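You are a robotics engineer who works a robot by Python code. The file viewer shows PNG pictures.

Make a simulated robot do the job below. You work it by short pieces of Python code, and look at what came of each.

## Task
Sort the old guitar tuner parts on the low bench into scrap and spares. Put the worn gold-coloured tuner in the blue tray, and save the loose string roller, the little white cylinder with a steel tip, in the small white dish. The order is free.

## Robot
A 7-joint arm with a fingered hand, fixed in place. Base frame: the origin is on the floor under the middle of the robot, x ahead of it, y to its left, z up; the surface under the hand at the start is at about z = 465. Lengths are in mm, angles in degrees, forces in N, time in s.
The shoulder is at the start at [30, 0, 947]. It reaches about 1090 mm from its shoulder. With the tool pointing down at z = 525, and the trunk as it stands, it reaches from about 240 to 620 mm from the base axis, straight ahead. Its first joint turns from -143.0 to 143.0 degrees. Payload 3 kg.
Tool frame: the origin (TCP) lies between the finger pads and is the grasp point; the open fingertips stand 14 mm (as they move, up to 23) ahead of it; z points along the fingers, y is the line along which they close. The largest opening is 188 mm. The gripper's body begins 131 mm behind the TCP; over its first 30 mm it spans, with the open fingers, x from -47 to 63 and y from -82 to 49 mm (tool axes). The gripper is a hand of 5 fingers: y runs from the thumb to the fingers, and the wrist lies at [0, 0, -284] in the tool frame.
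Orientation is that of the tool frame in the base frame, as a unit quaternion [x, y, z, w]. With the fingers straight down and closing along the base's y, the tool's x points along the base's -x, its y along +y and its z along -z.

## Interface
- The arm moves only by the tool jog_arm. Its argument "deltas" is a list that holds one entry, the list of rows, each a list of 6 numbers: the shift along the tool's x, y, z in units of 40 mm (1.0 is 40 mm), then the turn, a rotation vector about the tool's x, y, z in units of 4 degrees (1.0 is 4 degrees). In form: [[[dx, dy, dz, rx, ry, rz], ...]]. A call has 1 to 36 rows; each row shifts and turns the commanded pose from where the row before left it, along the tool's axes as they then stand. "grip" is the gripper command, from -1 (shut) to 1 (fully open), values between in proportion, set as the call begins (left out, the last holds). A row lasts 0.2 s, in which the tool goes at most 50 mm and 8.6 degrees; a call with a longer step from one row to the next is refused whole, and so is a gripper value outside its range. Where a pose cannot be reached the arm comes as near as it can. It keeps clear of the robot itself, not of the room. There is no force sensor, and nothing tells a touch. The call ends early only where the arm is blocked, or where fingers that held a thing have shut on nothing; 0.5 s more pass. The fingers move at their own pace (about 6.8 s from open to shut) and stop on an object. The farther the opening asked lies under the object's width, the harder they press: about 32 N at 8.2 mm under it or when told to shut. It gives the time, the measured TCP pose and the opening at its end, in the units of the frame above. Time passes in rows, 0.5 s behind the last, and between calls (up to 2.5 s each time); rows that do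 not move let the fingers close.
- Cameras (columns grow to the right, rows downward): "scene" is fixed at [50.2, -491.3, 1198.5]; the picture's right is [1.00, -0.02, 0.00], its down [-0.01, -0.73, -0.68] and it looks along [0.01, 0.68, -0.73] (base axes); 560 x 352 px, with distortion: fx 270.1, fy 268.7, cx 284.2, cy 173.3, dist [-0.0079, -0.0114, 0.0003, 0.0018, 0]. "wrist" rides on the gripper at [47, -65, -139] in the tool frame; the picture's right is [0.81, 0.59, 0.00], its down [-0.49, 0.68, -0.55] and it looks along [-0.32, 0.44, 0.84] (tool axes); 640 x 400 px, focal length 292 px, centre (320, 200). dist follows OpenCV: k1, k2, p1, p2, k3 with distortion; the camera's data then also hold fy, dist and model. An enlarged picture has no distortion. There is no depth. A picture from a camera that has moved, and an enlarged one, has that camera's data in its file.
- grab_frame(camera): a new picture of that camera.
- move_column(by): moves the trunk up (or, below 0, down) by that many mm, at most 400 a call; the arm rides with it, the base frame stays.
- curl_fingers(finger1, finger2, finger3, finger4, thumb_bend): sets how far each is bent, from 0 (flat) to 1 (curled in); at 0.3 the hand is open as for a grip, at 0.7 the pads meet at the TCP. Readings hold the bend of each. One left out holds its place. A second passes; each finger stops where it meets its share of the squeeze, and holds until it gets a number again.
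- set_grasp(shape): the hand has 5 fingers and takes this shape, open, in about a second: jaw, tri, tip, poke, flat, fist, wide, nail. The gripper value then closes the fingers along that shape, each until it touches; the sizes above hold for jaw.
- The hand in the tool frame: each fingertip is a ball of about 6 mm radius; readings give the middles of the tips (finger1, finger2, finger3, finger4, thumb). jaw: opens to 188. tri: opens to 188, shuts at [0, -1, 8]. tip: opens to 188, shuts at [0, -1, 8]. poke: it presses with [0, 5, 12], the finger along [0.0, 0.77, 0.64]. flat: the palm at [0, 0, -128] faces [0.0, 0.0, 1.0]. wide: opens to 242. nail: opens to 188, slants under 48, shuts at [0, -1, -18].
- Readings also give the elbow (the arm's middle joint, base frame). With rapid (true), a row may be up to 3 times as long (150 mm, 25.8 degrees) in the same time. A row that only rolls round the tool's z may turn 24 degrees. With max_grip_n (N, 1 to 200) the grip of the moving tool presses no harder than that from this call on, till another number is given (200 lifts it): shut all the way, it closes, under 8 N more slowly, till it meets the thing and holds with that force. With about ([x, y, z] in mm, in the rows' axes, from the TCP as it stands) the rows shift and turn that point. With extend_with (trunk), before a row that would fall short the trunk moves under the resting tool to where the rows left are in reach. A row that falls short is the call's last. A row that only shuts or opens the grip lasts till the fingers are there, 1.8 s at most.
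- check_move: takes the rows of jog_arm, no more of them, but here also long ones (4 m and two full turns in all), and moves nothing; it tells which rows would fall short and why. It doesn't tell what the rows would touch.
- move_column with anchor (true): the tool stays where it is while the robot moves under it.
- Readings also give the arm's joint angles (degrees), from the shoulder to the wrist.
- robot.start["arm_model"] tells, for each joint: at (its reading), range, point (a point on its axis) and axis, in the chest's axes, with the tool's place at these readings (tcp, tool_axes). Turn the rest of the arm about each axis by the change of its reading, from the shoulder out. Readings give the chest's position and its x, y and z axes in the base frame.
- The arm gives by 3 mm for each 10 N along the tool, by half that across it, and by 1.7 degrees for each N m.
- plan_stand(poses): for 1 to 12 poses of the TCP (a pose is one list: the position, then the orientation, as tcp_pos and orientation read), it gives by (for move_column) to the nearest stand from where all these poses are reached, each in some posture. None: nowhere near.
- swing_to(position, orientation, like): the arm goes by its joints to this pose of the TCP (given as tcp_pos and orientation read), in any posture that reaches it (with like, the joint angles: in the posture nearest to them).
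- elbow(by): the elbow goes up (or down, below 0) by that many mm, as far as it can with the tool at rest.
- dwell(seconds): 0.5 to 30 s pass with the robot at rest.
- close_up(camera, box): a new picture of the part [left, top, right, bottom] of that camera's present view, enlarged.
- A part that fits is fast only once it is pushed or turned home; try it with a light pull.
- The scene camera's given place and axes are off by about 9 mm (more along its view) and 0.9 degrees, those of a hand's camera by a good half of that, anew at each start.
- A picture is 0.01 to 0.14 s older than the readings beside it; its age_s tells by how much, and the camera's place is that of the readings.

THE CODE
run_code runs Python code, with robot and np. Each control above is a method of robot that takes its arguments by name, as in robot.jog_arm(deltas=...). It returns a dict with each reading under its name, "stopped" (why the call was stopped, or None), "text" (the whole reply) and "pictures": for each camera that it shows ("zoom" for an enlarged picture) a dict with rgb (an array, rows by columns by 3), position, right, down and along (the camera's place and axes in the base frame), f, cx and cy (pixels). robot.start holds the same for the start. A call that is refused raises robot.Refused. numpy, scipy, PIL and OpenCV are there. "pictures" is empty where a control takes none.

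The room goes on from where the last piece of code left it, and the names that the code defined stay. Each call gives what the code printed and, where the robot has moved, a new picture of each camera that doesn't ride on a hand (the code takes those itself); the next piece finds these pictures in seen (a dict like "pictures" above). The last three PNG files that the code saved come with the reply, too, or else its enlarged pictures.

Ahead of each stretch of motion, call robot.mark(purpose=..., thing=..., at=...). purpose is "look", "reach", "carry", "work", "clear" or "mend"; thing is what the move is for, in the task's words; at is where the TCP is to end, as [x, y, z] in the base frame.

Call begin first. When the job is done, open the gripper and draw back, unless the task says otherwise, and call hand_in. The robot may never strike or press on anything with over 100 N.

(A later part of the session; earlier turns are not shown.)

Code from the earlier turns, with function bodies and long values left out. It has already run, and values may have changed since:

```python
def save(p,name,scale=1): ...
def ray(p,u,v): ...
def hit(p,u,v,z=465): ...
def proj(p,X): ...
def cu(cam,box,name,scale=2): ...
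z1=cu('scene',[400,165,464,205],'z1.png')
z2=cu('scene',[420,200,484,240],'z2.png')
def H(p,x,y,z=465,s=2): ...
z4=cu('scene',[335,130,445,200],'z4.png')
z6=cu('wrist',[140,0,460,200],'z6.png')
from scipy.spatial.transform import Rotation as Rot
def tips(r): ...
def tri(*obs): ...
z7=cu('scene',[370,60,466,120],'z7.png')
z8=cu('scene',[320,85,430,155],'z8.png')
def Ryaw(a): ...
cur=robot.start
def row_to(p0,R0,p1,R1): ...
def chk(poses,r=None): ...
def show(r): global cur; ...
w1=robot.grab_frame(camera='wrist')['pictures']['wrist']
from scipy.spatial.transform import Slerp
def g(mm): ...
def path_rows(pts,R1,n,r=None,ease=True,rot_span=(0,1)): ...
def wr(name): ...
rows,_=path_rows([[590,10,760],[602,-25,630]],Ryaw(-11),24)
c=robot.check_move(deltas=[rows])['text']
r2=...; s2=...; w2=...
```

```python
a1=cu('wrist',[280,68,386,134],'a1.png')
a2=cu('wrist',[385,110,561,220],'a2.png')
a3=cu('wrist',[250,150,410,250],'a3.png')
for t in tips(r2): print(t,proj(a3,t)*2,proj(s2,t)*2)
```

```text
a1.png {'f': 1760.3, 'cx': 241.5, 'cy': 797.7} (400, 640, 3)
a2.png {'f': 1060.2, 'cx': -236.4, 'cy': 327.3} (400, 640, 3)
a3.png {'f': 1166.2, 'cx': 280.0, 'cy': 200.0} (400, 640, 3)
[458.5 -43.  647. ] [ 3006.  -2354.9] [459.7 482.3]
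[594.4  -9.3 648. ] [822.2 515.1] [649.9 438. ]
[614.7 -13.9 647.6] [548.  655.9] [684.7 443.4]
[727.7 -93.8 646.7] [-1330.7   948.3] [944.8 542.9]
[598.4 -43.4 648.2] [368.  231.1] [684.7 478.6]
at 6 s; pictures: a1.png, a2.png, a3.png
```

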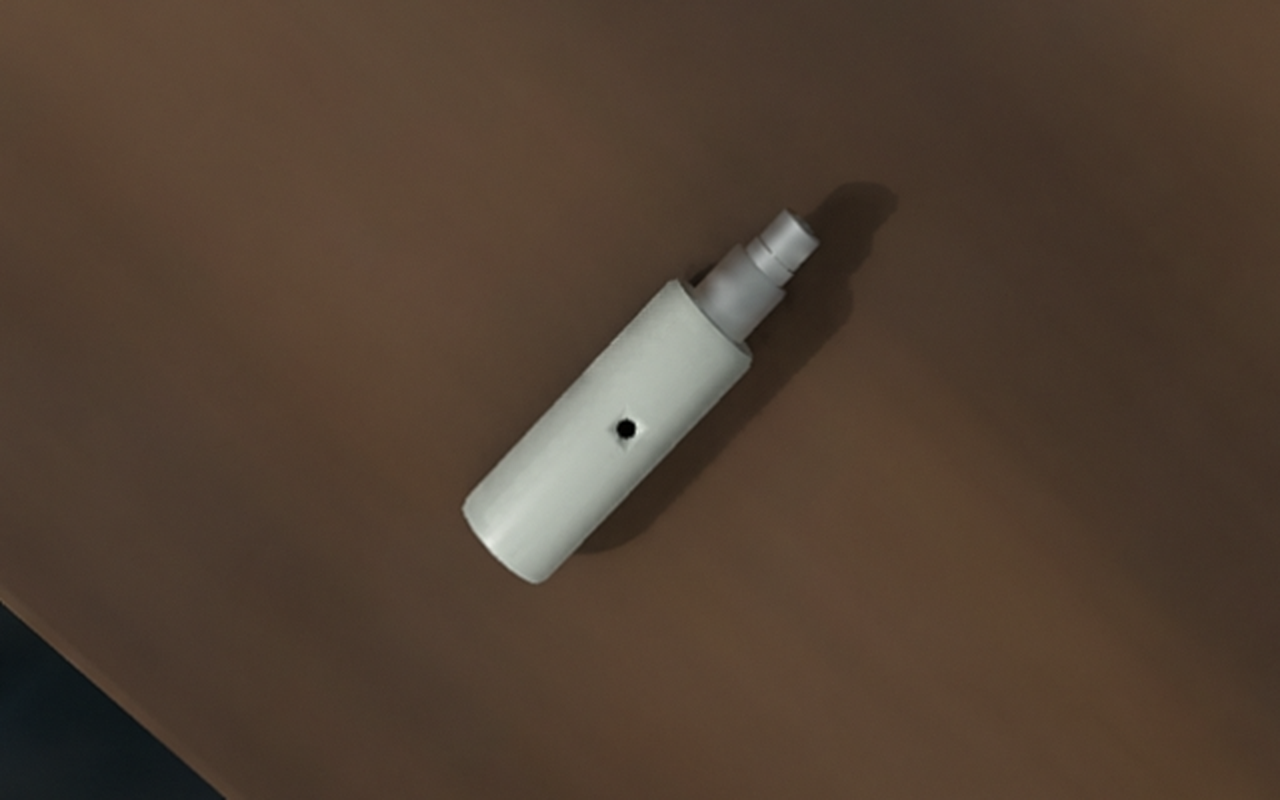

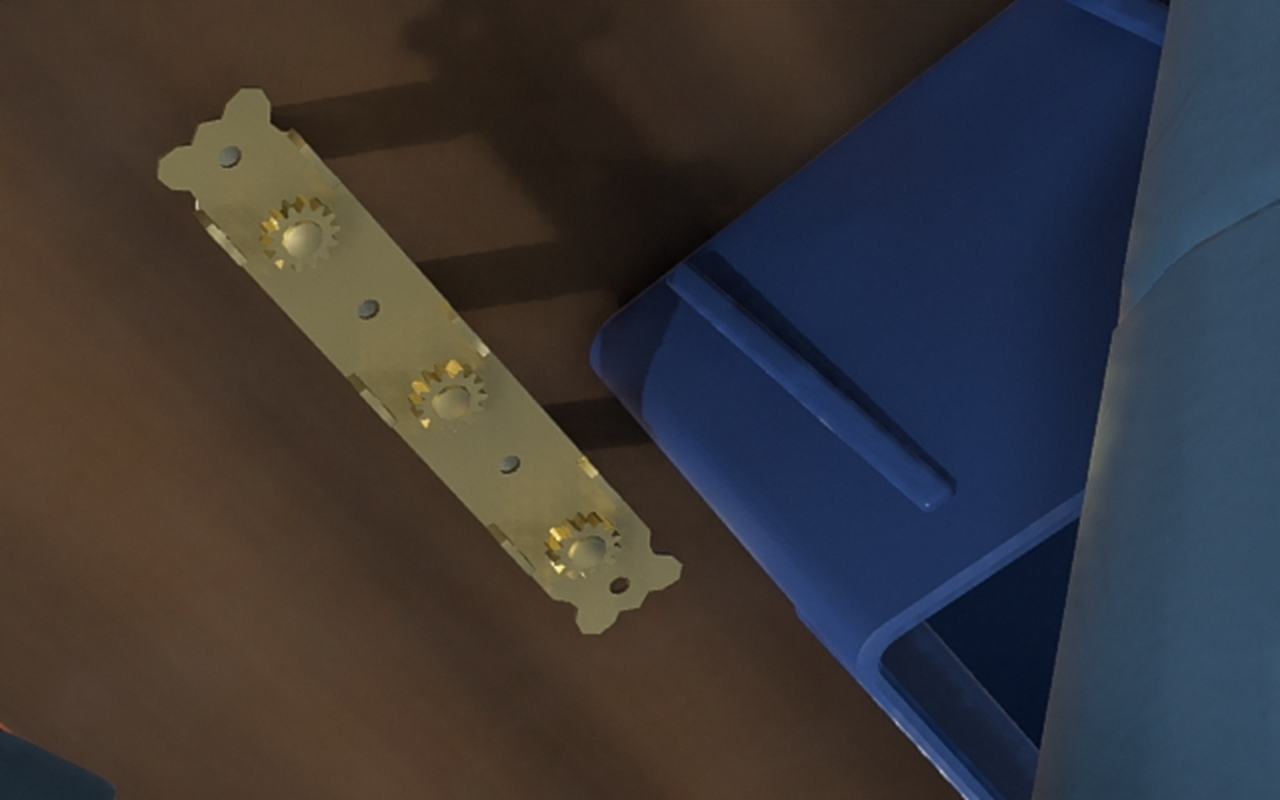

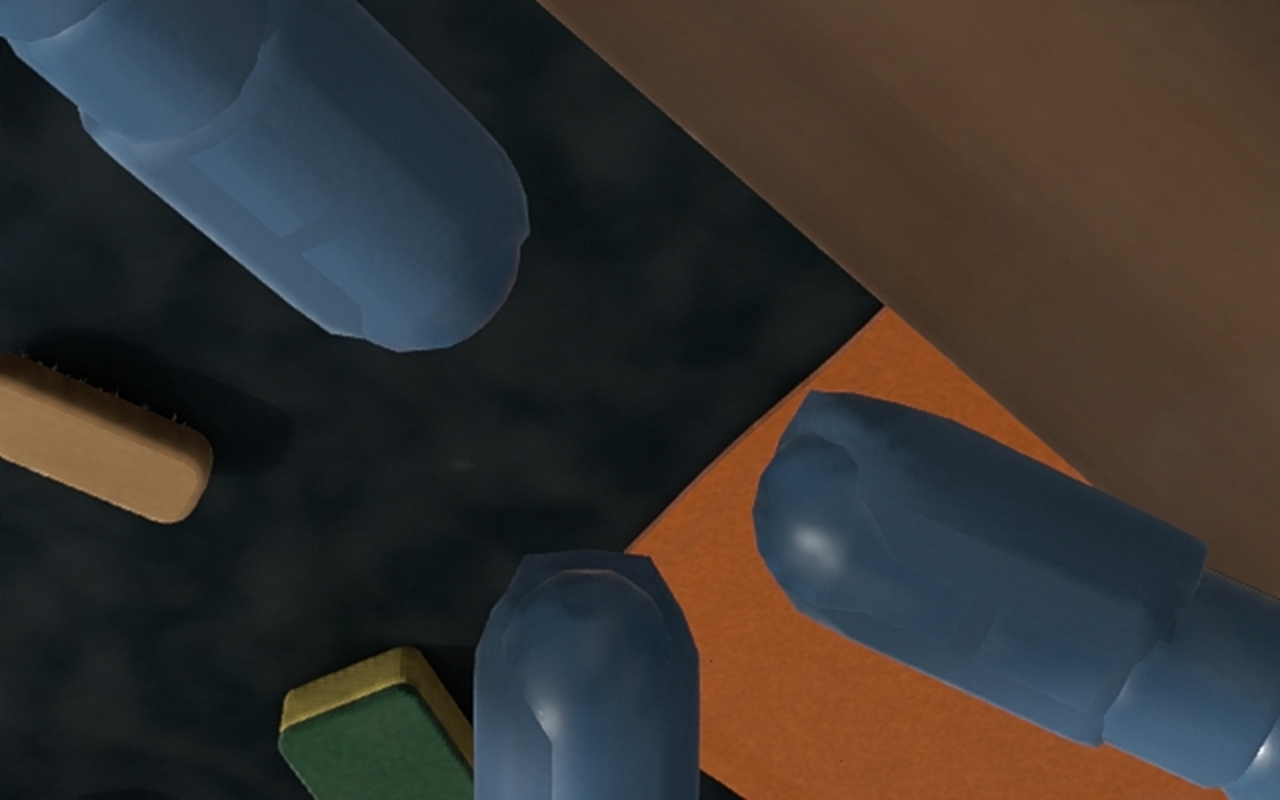

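```python
a4=cu('scene',[425,160,553,215],'a4.png')
a5=cu('wrist',[220,190,476,350],'a5.png')
a6=cu('scene',[455,145,535,225],'a6.png')
for t in tips(r2): print(t,proj(a4,t)*2)
```

```text
a4.png {'f': 1145.1, 'cx': -597.0, 'cy': 113.7} (350, 560, 3)
a5.png {'f': 728.9, 'cx': 250.0, 'cy': 25.0} (400, 640, 3)
a6.png {'f': 1159.1, 'cx': -631.5, 'cy': 124.1} (350, 560, 3)
[458.5 -43.  647. ] [ 92.  373.4]
[594.4  -9.3 648. ] [470.7 285.1]
[614.7 -13.9 647.6] [539.9 295.9]
[727.7 -93.8 646.7] [1058.   494.1]
[598.4 -43.4 648.2] [540.  366.1]
at 6 s; pictures: a4.png, a5.png, a6.png
```

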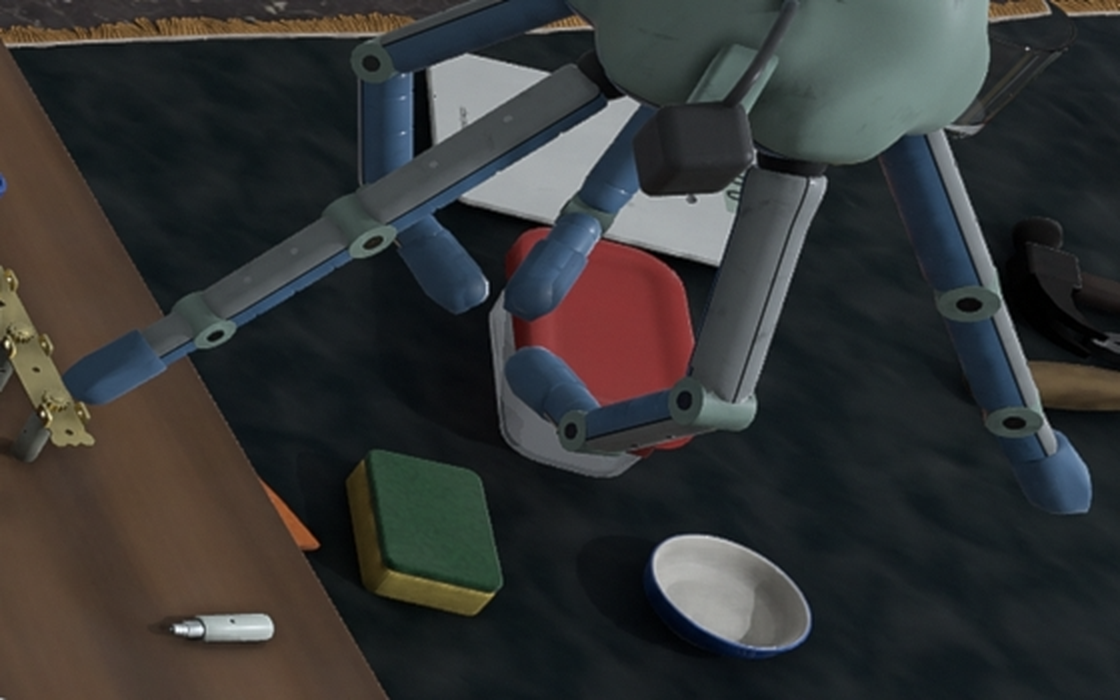

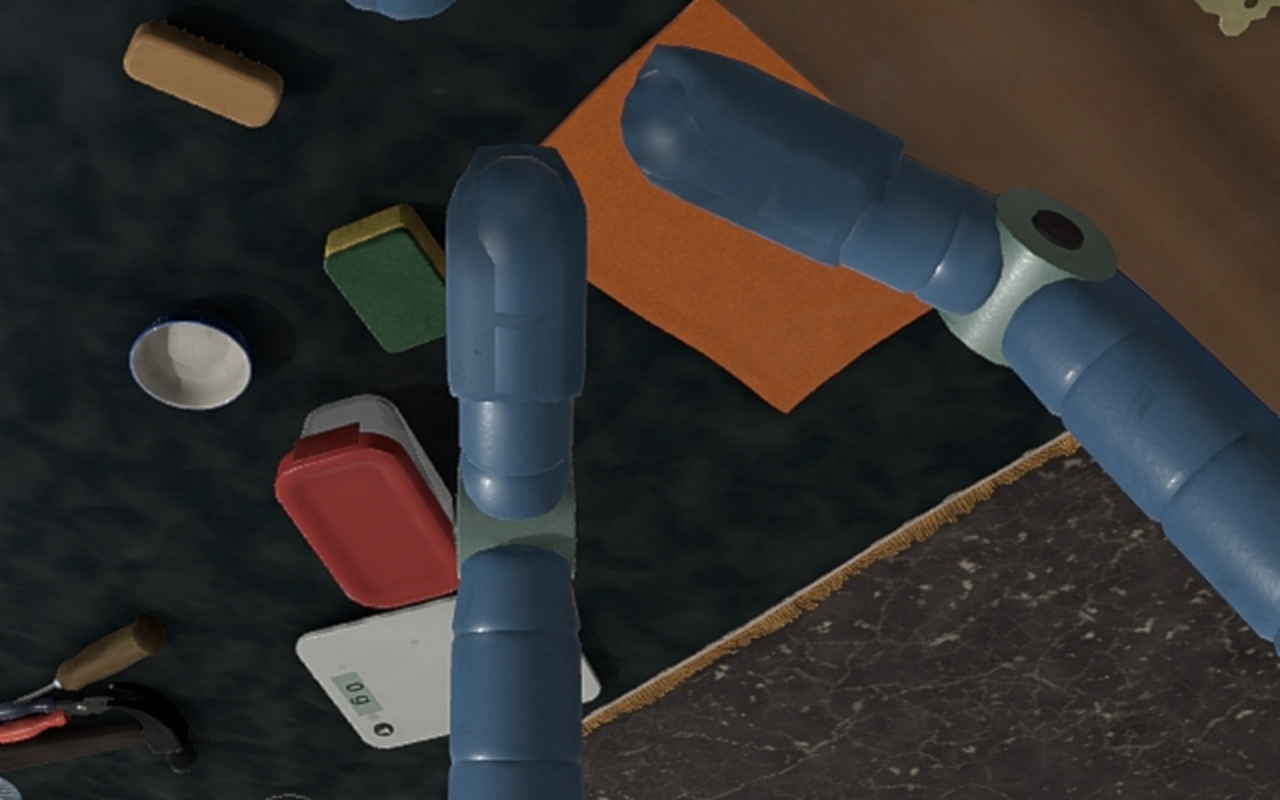

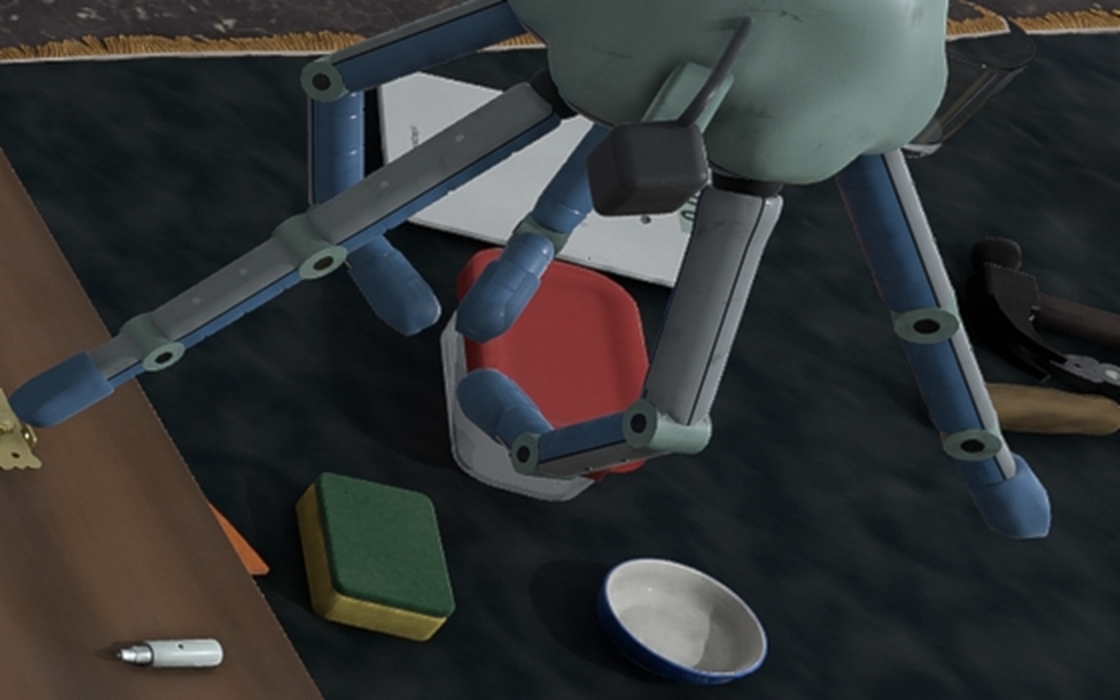

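```python
a7=cu('wrist',[480,0,592,70],'a7.png')
a8=cu('scene',[362,186,422,224],'a8.png')
a9=cu('scene',[392,220,456,260],'a9.png')
```

```text
a7.png {'f': 1666.0, 'cx': -914.3, 'cy': 1142.9} (400, 640, 3)
a8.png {'f': 2471.5, 'cx': -706.3, 'cy': -116.5} (350, 560, 3)
a9.png {'f': 2333.2, 'cx': -930.1, 'cy': -405.8} (350, 560, 3)
at 6 s; pictures: a7.png, a8.png, a9.png
```

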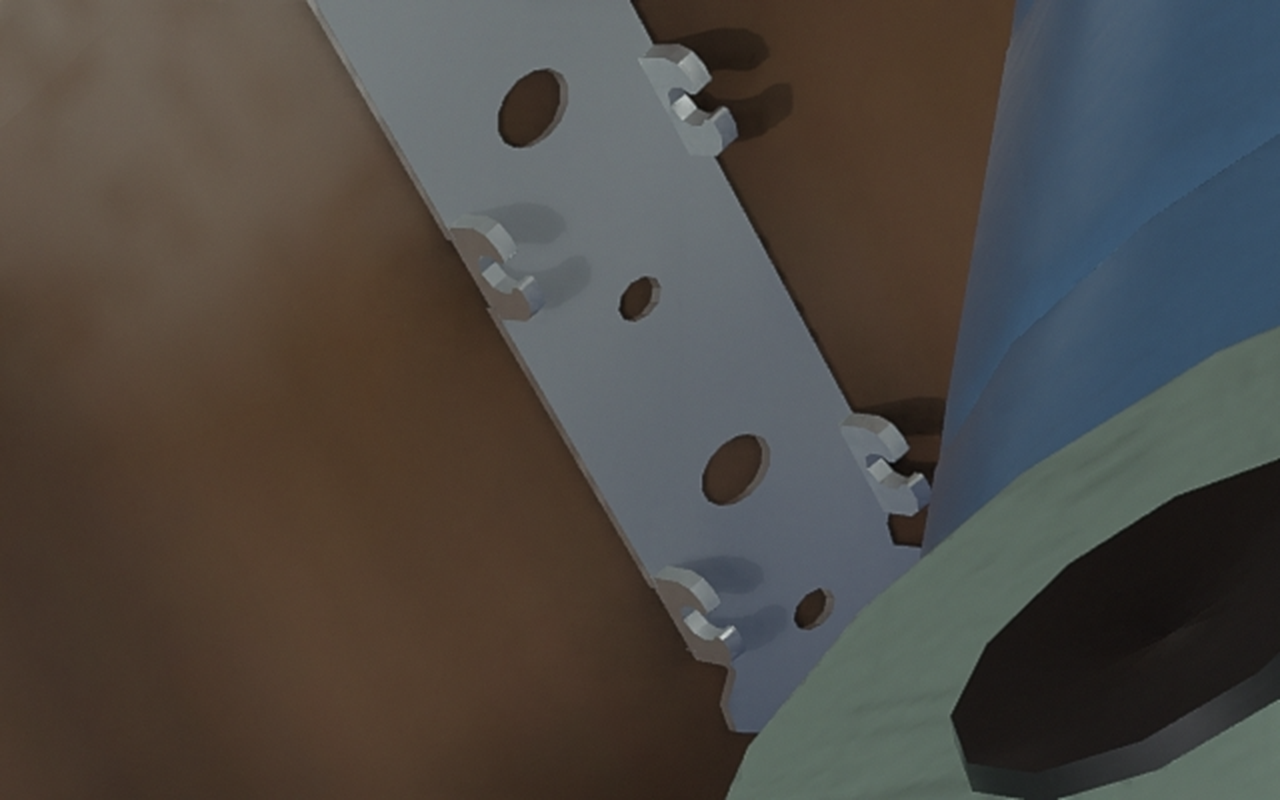

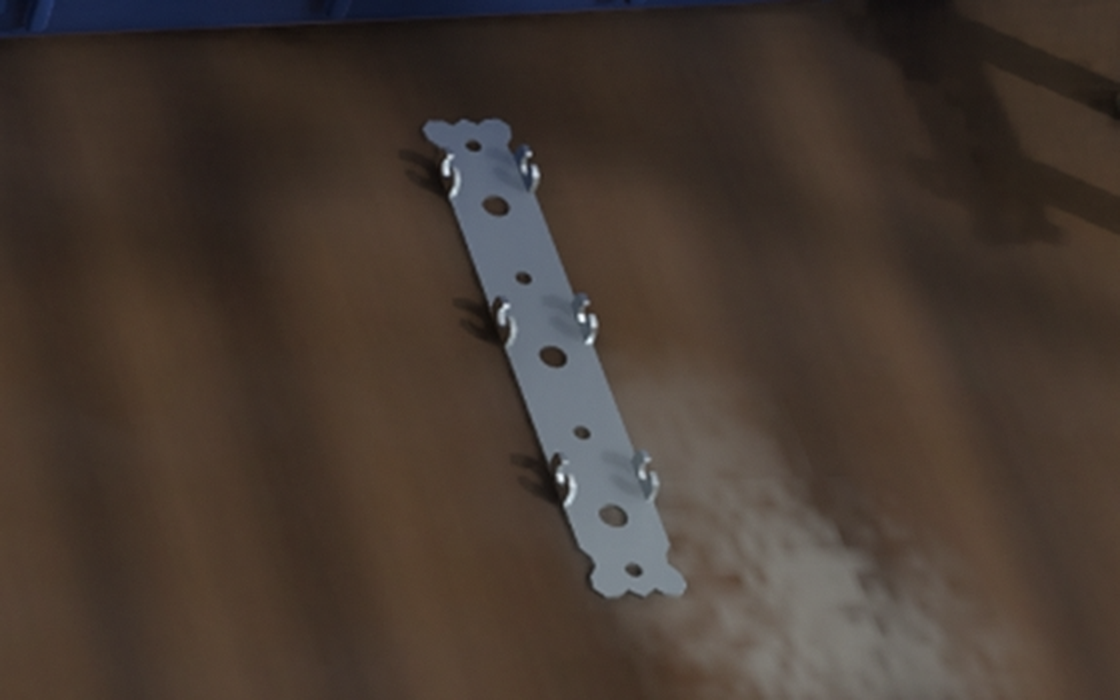

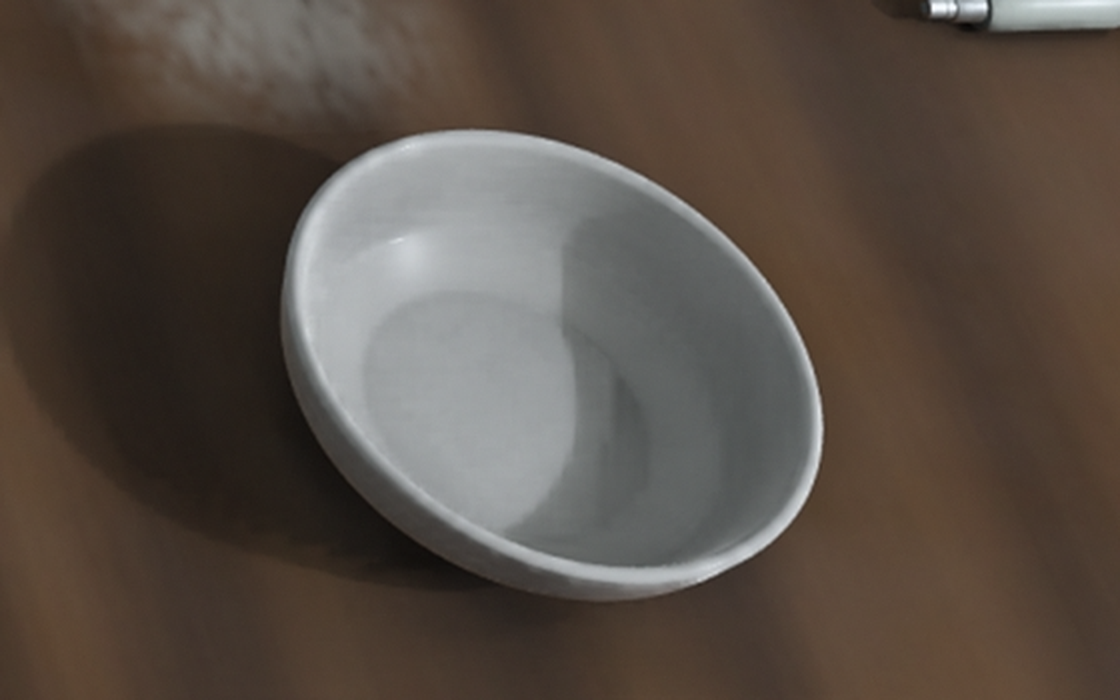

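```python
from scipy.optimize import least_squares
def is_scene(p): return abs(p['position'][2]-1198.5)<0.5
def corr(p,x=None):
    x=CAL if x is None else x
    d=x[:6] if is_scene(p) else x[6:12]
    M=np.array([p['right'],p['down'],p['along']],float).T
    M2=M@Rot.from_rotvec(np.radians(d[3:])).as_matrix()
    return dict(position=np.array(p['position'])+M@d[:3],right=M2[:,0],down=M2[:,1],along=M2[:,2],f=p['f'],cx=p['cx'],cy=p['cy'])
OBS={'h1':[(z1,578,565,1.5),(a2,230,157,1.5)],'h2':[(z1,511,437,1.5),(a2,368,309,1.5)],'h3':[(z1,440,302,1.5),(a2,510,465,1.5)],'h4':[(z1,383,193,1.5),(a2,619,585,1.5)],
's1':[(a8,474,146,2),(a7,813,609,2)],'s2':[(a8,496,205,2),(a7,736,469,2)],'s3':[(a8,524,278,2),(a7,640,298,2)],'s4':[(a8,553,356,2),(a7,533,107,2)],
'rh':[(z2,559,336,2),(a1,626,429,2)],
'c1':[(z2,736,184,4),(w1,394,331,1.5)],'c2':[(w1,526,437,1.5),(a5,787,413,2)],
'bc':[(z8,905,403,2),(w1,618,457,1.5)],'tr':[(z4,750,107,5),(z6,531,495,4)],
'bowl':[(a4,731,591,3),(a5,191,364,2)],'btn':[(a4,691,199,2),(a5,384,730,2),(w1,367,556,1.5)],'noz':[(z8,496,199,2),(w1,911,214,1.5)]}
T0=tips(robot.start);T2=tips(r2)
KN=[(T0[0],z7,120,410,7),(T0[1],z7,138,203,7),(T0[2],z7,541,196,7),(T0[3],z7,833,393,7),(T0[4],z7,577,549,7),
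(T2[0],a4,86,381,6),(T2[1],a4,465,291,6),(T2[2],a4,528,299,6),(T2[3],a4,1060,493,8),(T2[4],a4,530,367,6),
(T2[1],a3,850,520,12),(T2[2],a3,587,665,12),(T2[4],a3,415,243,12),(T0[1],w1,951,448,4),(T0[2],w1,644,592,4)]
def BA(verbose=True):
    global CAL,PT
    names=list(OBS)
    X0=[tri(*[(p,u/2,v/2) for p,u,v,s in OBS[n]])[0] for n in names]
    def res(x):
        out=list(x[:12]/np.array([6,6,9,.6,.6,.6,3,3,5,.35,.35,.35]))
        for i,n in enumerate(names):
            for p,u,v,s in OBS[n]: out+=list((proj(corr(p,x),x[12+3*i:15+3*i])*2-[u,v])/s)
        for X,p,u,v,s in KN: out+=list((proj(corr(p,x),X)*2-[u,v])/s)
        return np.array(out)
    s=least_squares(res,np.r_[np.zeros(12),np.ravel(X0)],loss='soft_l1')
    CAL=s.x[:12];PT={n:s.x[12+3*i:15+3*i] for i,n in enumerate(names)}
    sd=np.sqrt(np.diag(np.linalg.inv(s.jac.T@s.jac)))
    print('cal',np.round(CAL,2).tolist(),'rms',np.sqrt(np.mean(s.fun**2)))
    for i,n in enumerate(names): print(n,PT[n],sd[12+3*i:15+3*i],[ (proj(corr(p),PT[n])*2-[u,v]).round(0).tolist() for p,u,v,_ in OBS[n]])
    print([ (proj(corr(p),X)*2-[u,v]).round(0).tolist() for X,p,u,v,_ in KN])
BA()
```

```text
cal [-0.68, -0.66, 2.27, 0.54, 0.27, 0.93, -2.58, 0.94, -1.71, 0.53, 0.02, -0.13] rms 1.8447090005219182
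h1 [549.6  49.4 499.3] [1.4 1.6 2.1] [[-0.0, -1.0], [-0.0, -0.0]]
h2 [549.6  80.6 499.4] [1.5 1.7 2.1] [[0.0, 1.0], [0.0, 0.0]]
h3 [549.5 115.4 499.4] [1.5 1.9 2.2] [[0.0, 2.0], [1.0, 1.0]]
h4 [549.5 144.7 499.1] [1.6 2.1 2.2] [[0.0, 4.0], [1.0, 1.0]]
s1 [419.6  93.7 469.1] [1.6 2.  2.3] [[-0.0, -0.0], [-0.0, -0.0]]
s2 [419.5  79.3 469.1] [1.6 1.9 2.3] [[0.0, 0.0], [0.0, 0.0]]
s3 [419.5  62.3 469.3] [1.6 1.9 2.3] [[-0.0, -1.0], [-0.0, -0.0]]
s4 [419.4  44.5 469.2] [1.6 1.8 2.3] [[-0.0, -1.0], [-0.0, -0.0]]
rh [590.  -23.1 476.2] [1.5 1.6 2.4] [[0.0, 0.0], [0.0, 0.0]]
c1 [1002.8  317.7   29.6] [ 9.9  8.1 10.9] [[-2.0, 0.0], [-2.0, 1.0]]
c2 [979.9 621.4   5.9] [7.7 9.4 8.3] [[0.0, -1.0], [-0.0, 0.0]]
bc [636.6 482.  470.5] [4.4 6.3 5.3] [[-1.0, -0.0], [-1.0, 0.0]]
tr [530.3 272.2 557.2] [2.3 2.6 3.5] [[-1.0, -0.0], [-0.0, 0.0]]
bowl [1152.6  226.5  104.2] [27.1 16.3 26.2] [[-12.0, 0.0], [-2.0, 1.0]]
btn [1437.8  628.7   16.2] [27.7 23.6 20.4] [[6.0, -14.0], [1.0, -25.0], [2.0, -14.0]]
noz [365.8 325.3 681. ] [1.1 1.7 1.9] [[-1.0, -1.0], [-1.0, -0.0]]
[[6.0, 1.0], [6.0, 3.0], [2.0, 4.0], [-1.0, -1.0], [-0.0, -6.0], [1.0, -5.0], [-2.0, -9.0], [4.0, -8.0], [-7.0, -12.0], [4.0, -6.0], [9.0, 1.0], [-1.0, -4.0], [-1.0, -4.0], [-4.0, -3.0], [-2.0, -4.0]]
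at 6 s; pictures: none, as the robot has not moved
```

```python
OBS['btn']=OBS['btn'][1:]
BA()
```

```text
cal [2.77, -7.19, 3.43, 0.21, 0.14, 1.01, -2.82, -1.19, 0.88, -0.23, 0.11, 0.02] rms 0.39877512835160017
h1 [551.7  51.9 497.4] [1.1 1.2 1.7] [[-0.0, -0.0], [-0.0, -0.0]]
h2 [551.8  83.5 497.3] [1.1 1.3 1.7] [[0.0, 0.0], [0.0, 0.0]]
h3 [551.7 118.7 497.1] [1.2 1.4 1.8] [[-0.0, -0.0], [-0.0, -0.0]]
h4 [551.8 148.3 496.9] [1.2 1.5 1.8] [[0.0, 1.0], [0.0, 0.0]]
s1 [421.8  96.9 466.4] [1.2 1.5 1.8] [[-0.0, -0.0], [-0.0, -0.0]]
s2 [421.8  82.5 466.4] [1.2 1.4 1.8] [[0.0, 0.0], [0.0, 0.0]]
s3 [421.8  65.4 466.5] [1.2 1.4 1.8] [[-0.0, -0.0], [-0.0, -0.0]]
s4 [421.8  47.5 466.4] [1.2 1.4 1.8] [[0.0, 0.0], [0.0, 0.0]]
rh [592.1 -20.6 474.6] [1.1 1.2 1.9] [[0.0, 0.0], [0.0, 0.0]]
c1 [1020.1  331.3    5.5] [7.4 6.  8.4] [[0.0, -0.0], [0.0, -0.0]]
c2 [988.6 632.8   9.2] [6.5 8.  7.7] [[-0.0, 0.0], [0.0, -0.0]]
bc [645.1 495.5 458. ] [3.7 5.  4.8] [[0.0, 0.0], [0.0, -0.0]]
tr [532.8 276.2 553.6] [2.  2.2 3.4] [[-1.0, -0.0], [-0.0, 0.0]]
bowl [1223.4  267.5   37.1] [25.  14.7 25.9] [[-0.0, 0.0], [-0.0, 0.0]]
btn [1479.3  664.1   23.2] [12.8 10.4 10. ] [[-0.0, 1.0], [1.0, -1.0]]
noz [367.4 327.4 679.5] [0.9 1.4 1.7] [[-1.0, -1.0], [-1.0, -0.0]]
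[[4.0, 3.0], [4.0, 2.0], [3.0, 1.0], [0.0, -1.0], [-1.0, -3.0], [-1.0, 2.0], [-2.0, -4.0], [4.0, -3.0], [-5.0, -5.0], [4.0, 1.0], [14.0, 5.0], [-0.0, 1.0], [-4.0, -2.0], [-1.0, -4.0], [-2.0, -5.0]]
at 6 s; pictures: none, as the robot has not moved
```

```python
def HC(p,x,y,z=465): return hit(corr(p),x/2,y/2,z)
print('roller wrist: white end',HC(a1,500,547,470),'shoulder',HC(a1,714,318,470),'tip',HC(a1,803,226,470),'width',np.linalg.norm(HC(a1,463,508,470)-HC(a1,540,584,470)))
print('roller scene',HC(z2,436,353,470),HC(z2,495,351,470),HC(z2,632,347,470))
rim=[(293,290),(320,195),(400,140),(470,131),(560,143),(660,188),(750,266),(805,355),(821,430),(800,505),(740,560),(630,582),(520,560),(410,490),(325,390)]
flo=[(365,370),(385,320),(430,295),(480,292),(540,313),(600,355),(640,410),(650,455),(625,510),(560,537)]
def circ(P):
    P=np.array(P)[:,:2];A=np.c_[2*P,np.ones(len(P))];s=np.linalg.lstsq(A,(P**2).sum(1),rcond=None)[0];return s[:2],np.sqrt(s[2]+s[0]**2+s[1]**2)
for zz in (490,495,500): print('rim',zz,circ([HC(a9,*q,zz) for q in rim]))
for zz in (467,469,471): print('floor',zz,circ([HC(a9,*q,zz) for q in flo]))
print('tray near right rim',tri((corr(z1),445/2,65/2),(corr(a2),862/2,660/2)))
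for zz in (552,556): print(zz,HC(z4,225,420,zz),HC(z4,912,388,zz),HC(z4,750,107,zz),HC(z4,135,130,zz))
print('tray bottom',HC(z4,195,582),HC(z4,808,556),HC(a2,592,350))
print('plate corners',[HC(a2,*q,497.3) for q in [(158,170),(250,89),(682,570),(592,634),(300,323),(380,228),(450,480),(530,392)]])
print('tabs',[HC(a2,*q,497.3) for q in [(196,213),(350,378),(488,528)]], 'gears',[HC(a2,*q,502) for q in [(302,238),(451,400),(587,550)]])
print('post feet',HC(z1,350,337),HC(z1,414,469),HC(z1,484,607))
# thumb joints in tool frame
R2=Rot.from_quat(r2['orientation']);P2=np.array(r2['tcp_pos'])
for q in [(571,431),(685,400),(755,165)]:
    o,d=ray(corr(a4),q[0]/2,q[1]/2);o=R2.inv().apply(o-P2);d=R2.inv().apply(d);print('thumb joint',o+d*(7.5-o[0])/d[0])
b1=cu('scene',[420,270,550,352],'b1.png')
```

```text
roller wrist: white end [607.  -20.4 470. ] shoulder [581.7 -20.6 470. ] tip [571.8 -20.5 470. ] width 9.095591664406571
roller scene [571.4 -20.4 470. ] [582.4 -20.4 470. ] [607.8 -20.5 470. ]
rim 490 (array([465.5, -97.7]), np.float64(42.10218447838527))
rim 495 (array([ 462.6, -100.4]), np.float64(41.80607334817811))
rim 500 (array([ 459.7, -103.1]), np.float64(41.509962217970674))
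floor 467 (array([465.8, -97.1]), np.float64(23.17545939016382))
floor 469 (array([464.7, -98.2]), np.float64(23.112303999135733))
floor 471 (array([463.6, -99.2]), np.float64(23.049148608107913))
tray near right rim (array([536.1, 129.9, 553.9]), [0.0, 0.0])
552 [304.6 125.9 552. ] [537.5 131.1 552. ] [534.4 278.1 552. ] [303.2 274.9 552. ]
556 [303.1 122.1 556. ] [534.5 127.3 556. ] [531.4 273.4 556. ] [301.7 270.3 556. ]
tray bottom [310.5 128.6 465. ] [532.5 131.9 465. ] [532.7 134.6 465. ]
plate corners [array([559.3,  46.6, 497.3]), array([544.5,  46.5, 497.3]), array([544. , 152.4, 497.3]), array([559.2, 152.6, 497.3]), array([559.4,  78.4, 497.3]), array([543.9,  74.7, 497.3]), array([559.1, 114.4, 497.3]), array([543.5, 110.6, 497.3])]
tabs [array([559.5,  55.1, 497.3]), array([559.5,  90.4, 497.3]), array([559.7, 125.3, 497.3])] gears [array([551.8,  65.7, 502. ]), array([551.7, 100.3, 502. ]), array([551.7, 135.2, 502. ])]
post feet [552.3 137.4 465. ] [551.9 102.1 465. ] [552.1  67.  465. ]
thumb joint [  7.5 -54.3 -30.4]
thumb joint [  7.5 -76.8 -72.3]
thumb joint [   7.5  -40.9 -128.7]
b1.png {'f': 1070.0, 'cx': -532.8, 'cy': -386.0} (350, 560, 3)
at 6 s; pictures: b1.png
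```

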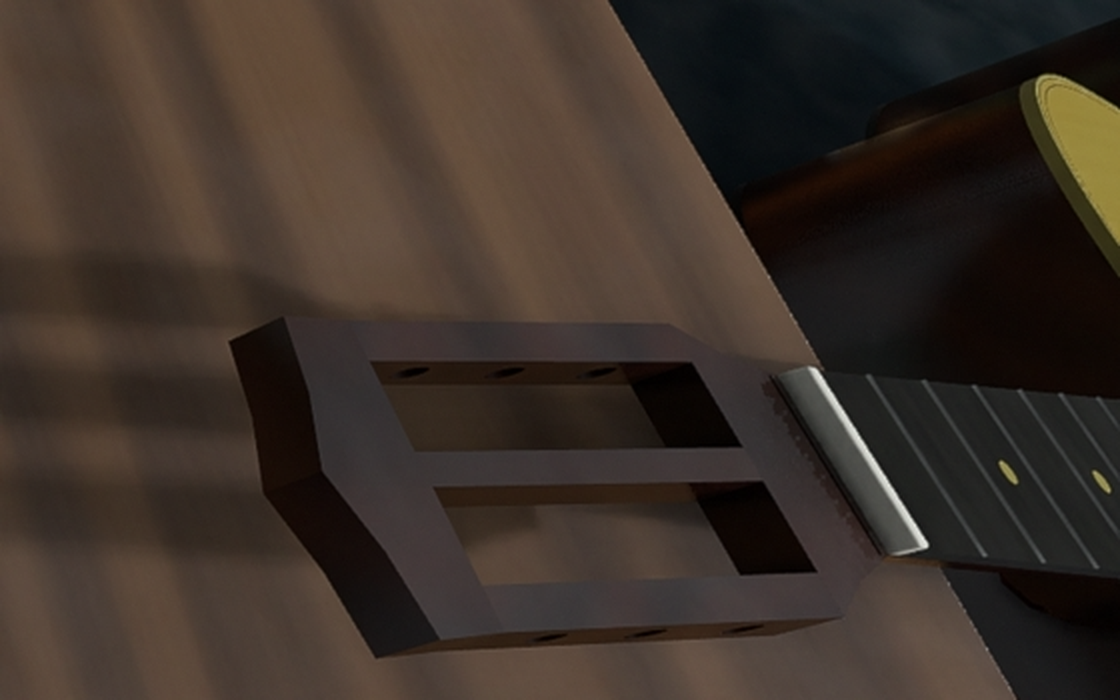

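```python
def totool(X,r): return Rot.from_quat(r['orientation']).inv().apply(np.array(X)-np.array(r['tcp_pos']))
for qa,qw in [((571,431),(512,236)),((685,400),(296,186))]:
    X,e=tri((corr(a4),qa[0]/2,qa[1]/2),(corr(w2),qw[0]/2,qw[1]/2));print(totool(X,r2),e)
er=np.array([np.cos(np.radians(54)),np.sin(np.radians(54)),0]);el=np.array([er[1],-er[0],0])
for pic,q,lat in [(a3,(812,391),4),(a3,(1205,548),5),(a5,(1056,229),7.5)]:
    o,d=ray(corr(pic),q[0]/2,q[1]/2);o=R2.inv().apply(o-P2);d=R2.inv().apply(d);X=o+d*(lat-o@el)/(d@el);print('f2',q,round(X@er,1),round(X[2],1))
show(robot.move_column(by=-50)); r3=cur
w3=wr('w3.png')
u,v=proj(corr(w3),[590,-20.5,470]);c1=cu('wrist',[int(u-56),int(v-35),int(u+56),int(v+35)],'c1.png');print(proj(corr(c1),PT['rh'])*2)
u,v=proj(corr(w3),[552,100,497]);c2=cu('wrist',[int(u-96),int(v-60),int(u+96),int(v+60)],'c2.png');print([proj(corr(c2),PT[k])*2 for k in('h1','h2','h3','h4')])
```

```text
[  6.4 -53.  -29. ] [0.0, 0.0]
[  6.7 -75.7 -71.2] [0.2, 0.2]
f2 (812, 391) 13.0 -11.6
f2 (1205, 548) 38.1 -19.0
f2 (1056, 229) 49.5 -30.9
stopped : None
time : 7.5
tcp_pos : [601.6, -25.2, 579.8]
orientation : [0.098, 0.995, 0.001, -0.001]
finger_gap : 22.5
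shape : nail
bend : [0.0, 0.71, 0.71, 0.0, 0.54]
fingertips : [[137.2, -43.5, -16.3], [9.9, 14.7, -17.9], [-10.9, 14.0, -17.5], [-136.8, -43.6, -17.1], [-0.4, -18.0, -18.1]]
joint angles : [7.3, 27.6, -3.6, 11.5, 1.2, 17.1, -79.7]
trunk travel left (down, up) : [-5.0, 485.0]
c1.png {'f': 1666.0, 'cx': 228.6, 'cy': 680.0} (400, 640, 3)
[625.2 439.7]
c2.png {'f': 971.8, 'cx': -166.7, 'cy': 243.3} (400, 640, 3)
[array([433.9, 169.9]), array([578.3, 325.2]), array([724.1, 481.8]), array([835.1, 601.3])]
at 8 s; pictures: scene, w3.png, c1.png, c2.png
```

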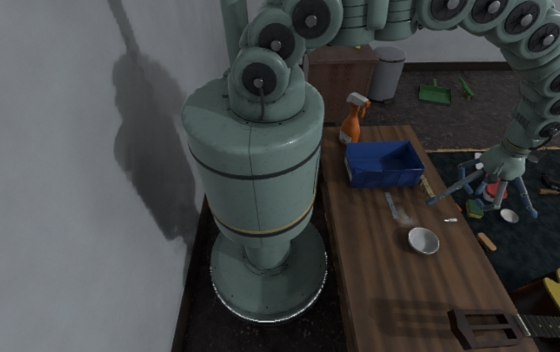

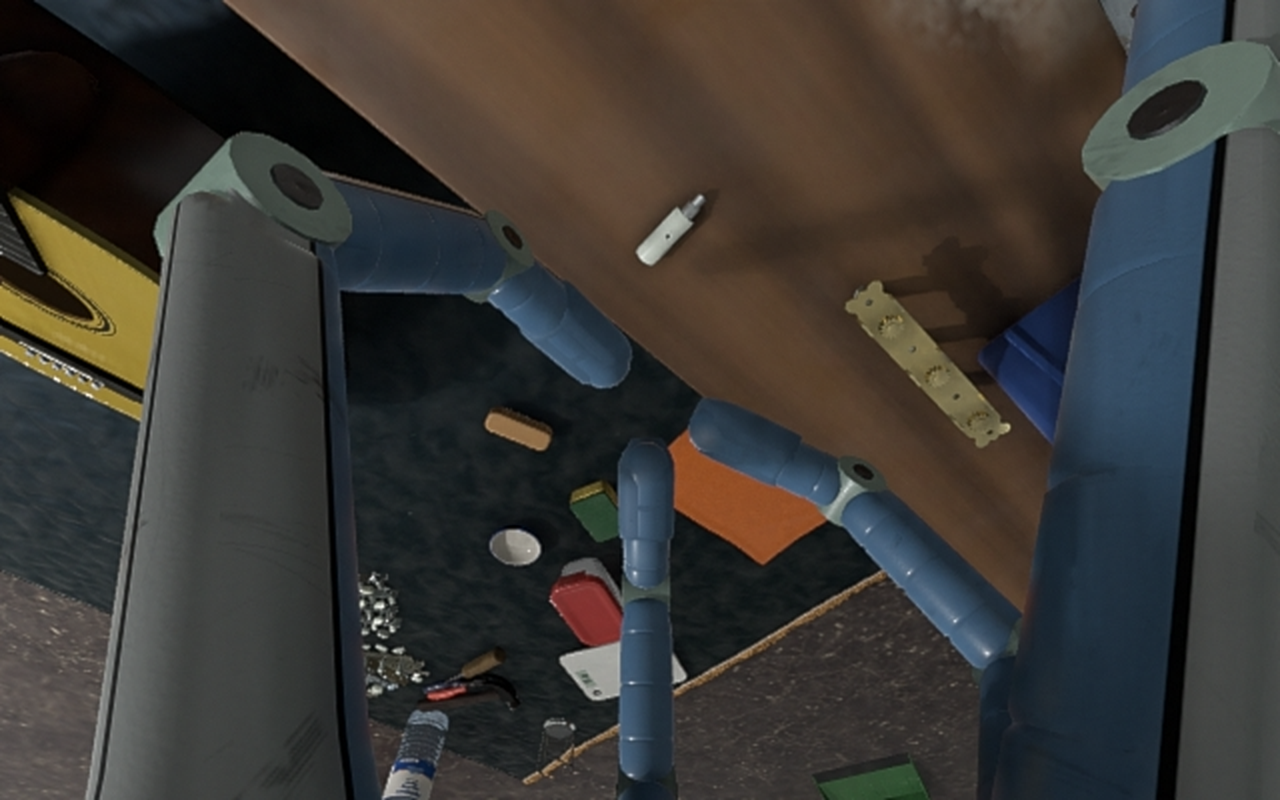

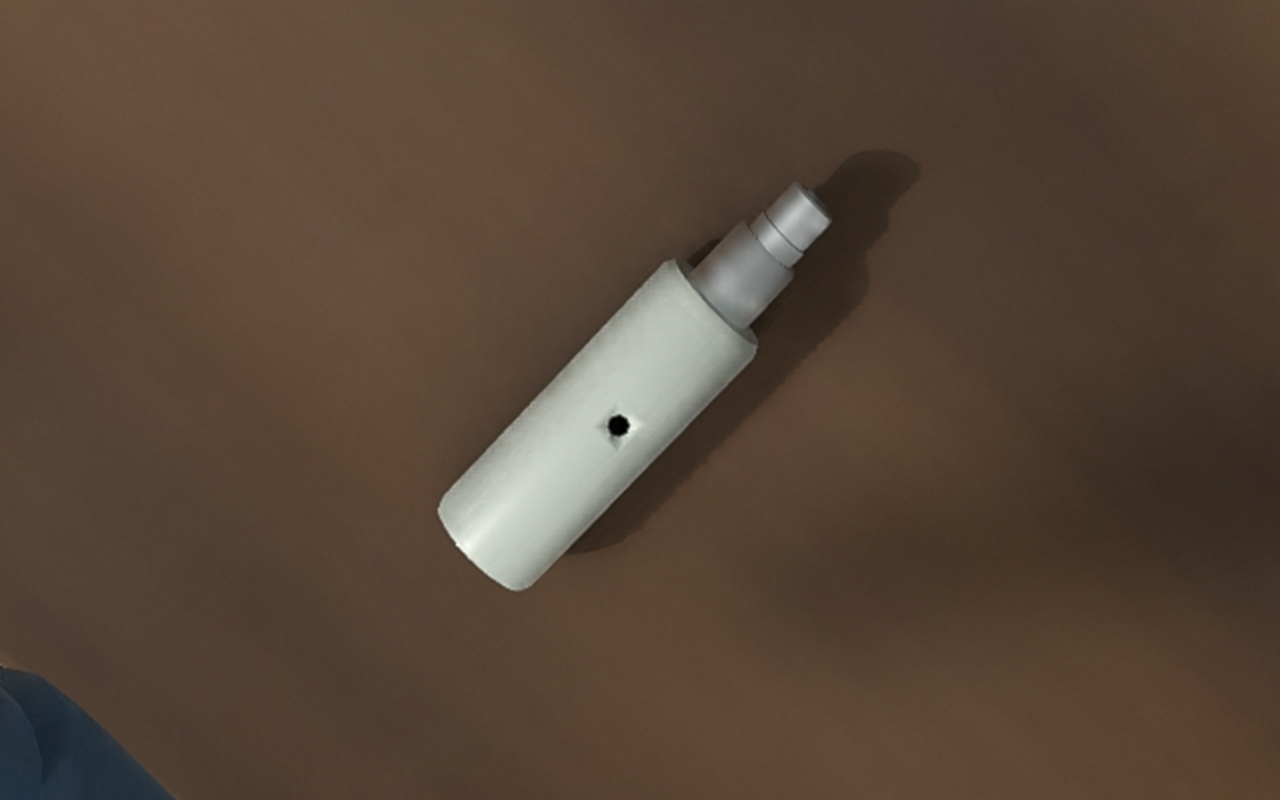

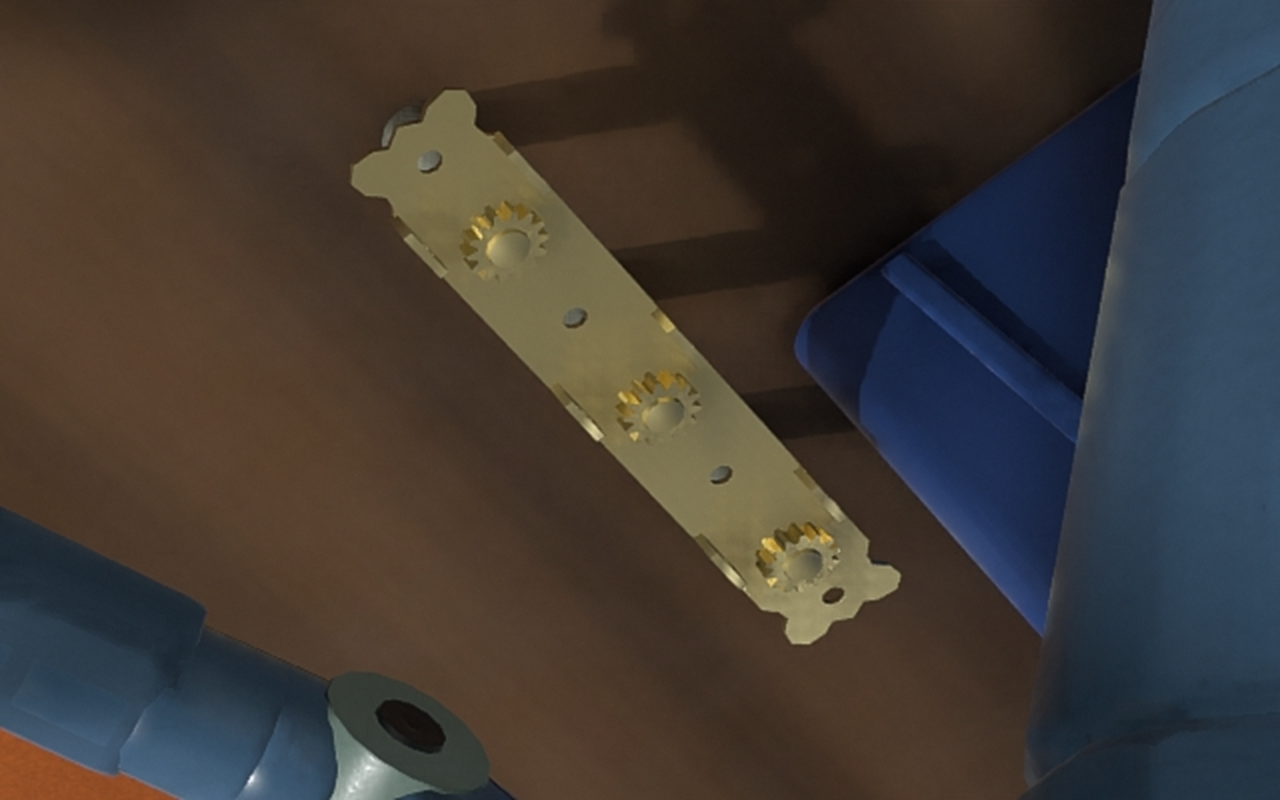

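```python
Rg=Rot.from_euler('y',1.2,degrees=True)*Ryaw(-11)
cmd=dict(tcp_pos=[601.6,-25.2,579.9],orientation=Ryaw(-11).as_quat())
rows,_=path_rows([[594.5,-19.8,530],[594.5,-19.8,469]],Rg,9,r=cmd)
c=robot.check_move(deltas=[rows+[[0,0,0.45,0,0,0]]])['text'];print(c)
if c.startswith('every'):
    robot.mark(purpose='reach',thing='loose string roller',at=[594.5,-19.8,453])
    show(robot.jog_arm(deltas=[rows],grip=g(19))); r4=cur
    w4=wr('w4.png')
    d1=cu('wrist',[250,140,410,240],'d1.png');print(proj(corr(d1),PT['rh'])*2)
    d2=cu('scene',[395,170,523,250],'d2.png')
```

```text
every row is in reach
fingertips at the last pose, as now bent (base frame): [[452.0, -37.0, 471.0], [588.0, -4.0, 469.0], [607.0, -8.0, 468.0], [721.0, -89.0, 465.0], [591.0, -37.0, 470.0]]
stopped : None
time : 9.8
tcp_pos : [594.4, -21.0, 469.9]
orientation : [0.098, 0.995, -0.001, -0.01]
finger_gap : 19.8
shape : nail
bend : [0.0, 0.71, 0.71, 0.0, 0.55]
fingertips : [[137.2, -43.5, -16.3], [8.7, 13.9, -19.1], [-9.1, 13.4, -19.7], [-138.5, -44.7, -18.5], [0.7, -16.0, -17.3]]
joint angles : [7.3, 34.1, -3.5, 6.8, -1.9, 17.3, -78.1]
trunk travel left (down, up) : [-5.0, 485.0]
d1.png {'f': 1166.2, 'cx': 280.0, 'cy': 240.0} (400, 640, 3)
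[608.  385.6]
d2.png {'f': 1158.1, 'cx': -474.9, 'cy': 15.0} (350, 560, 3)
at 10 s; pictures: scene, w4.png, d1.png, d2.png
```

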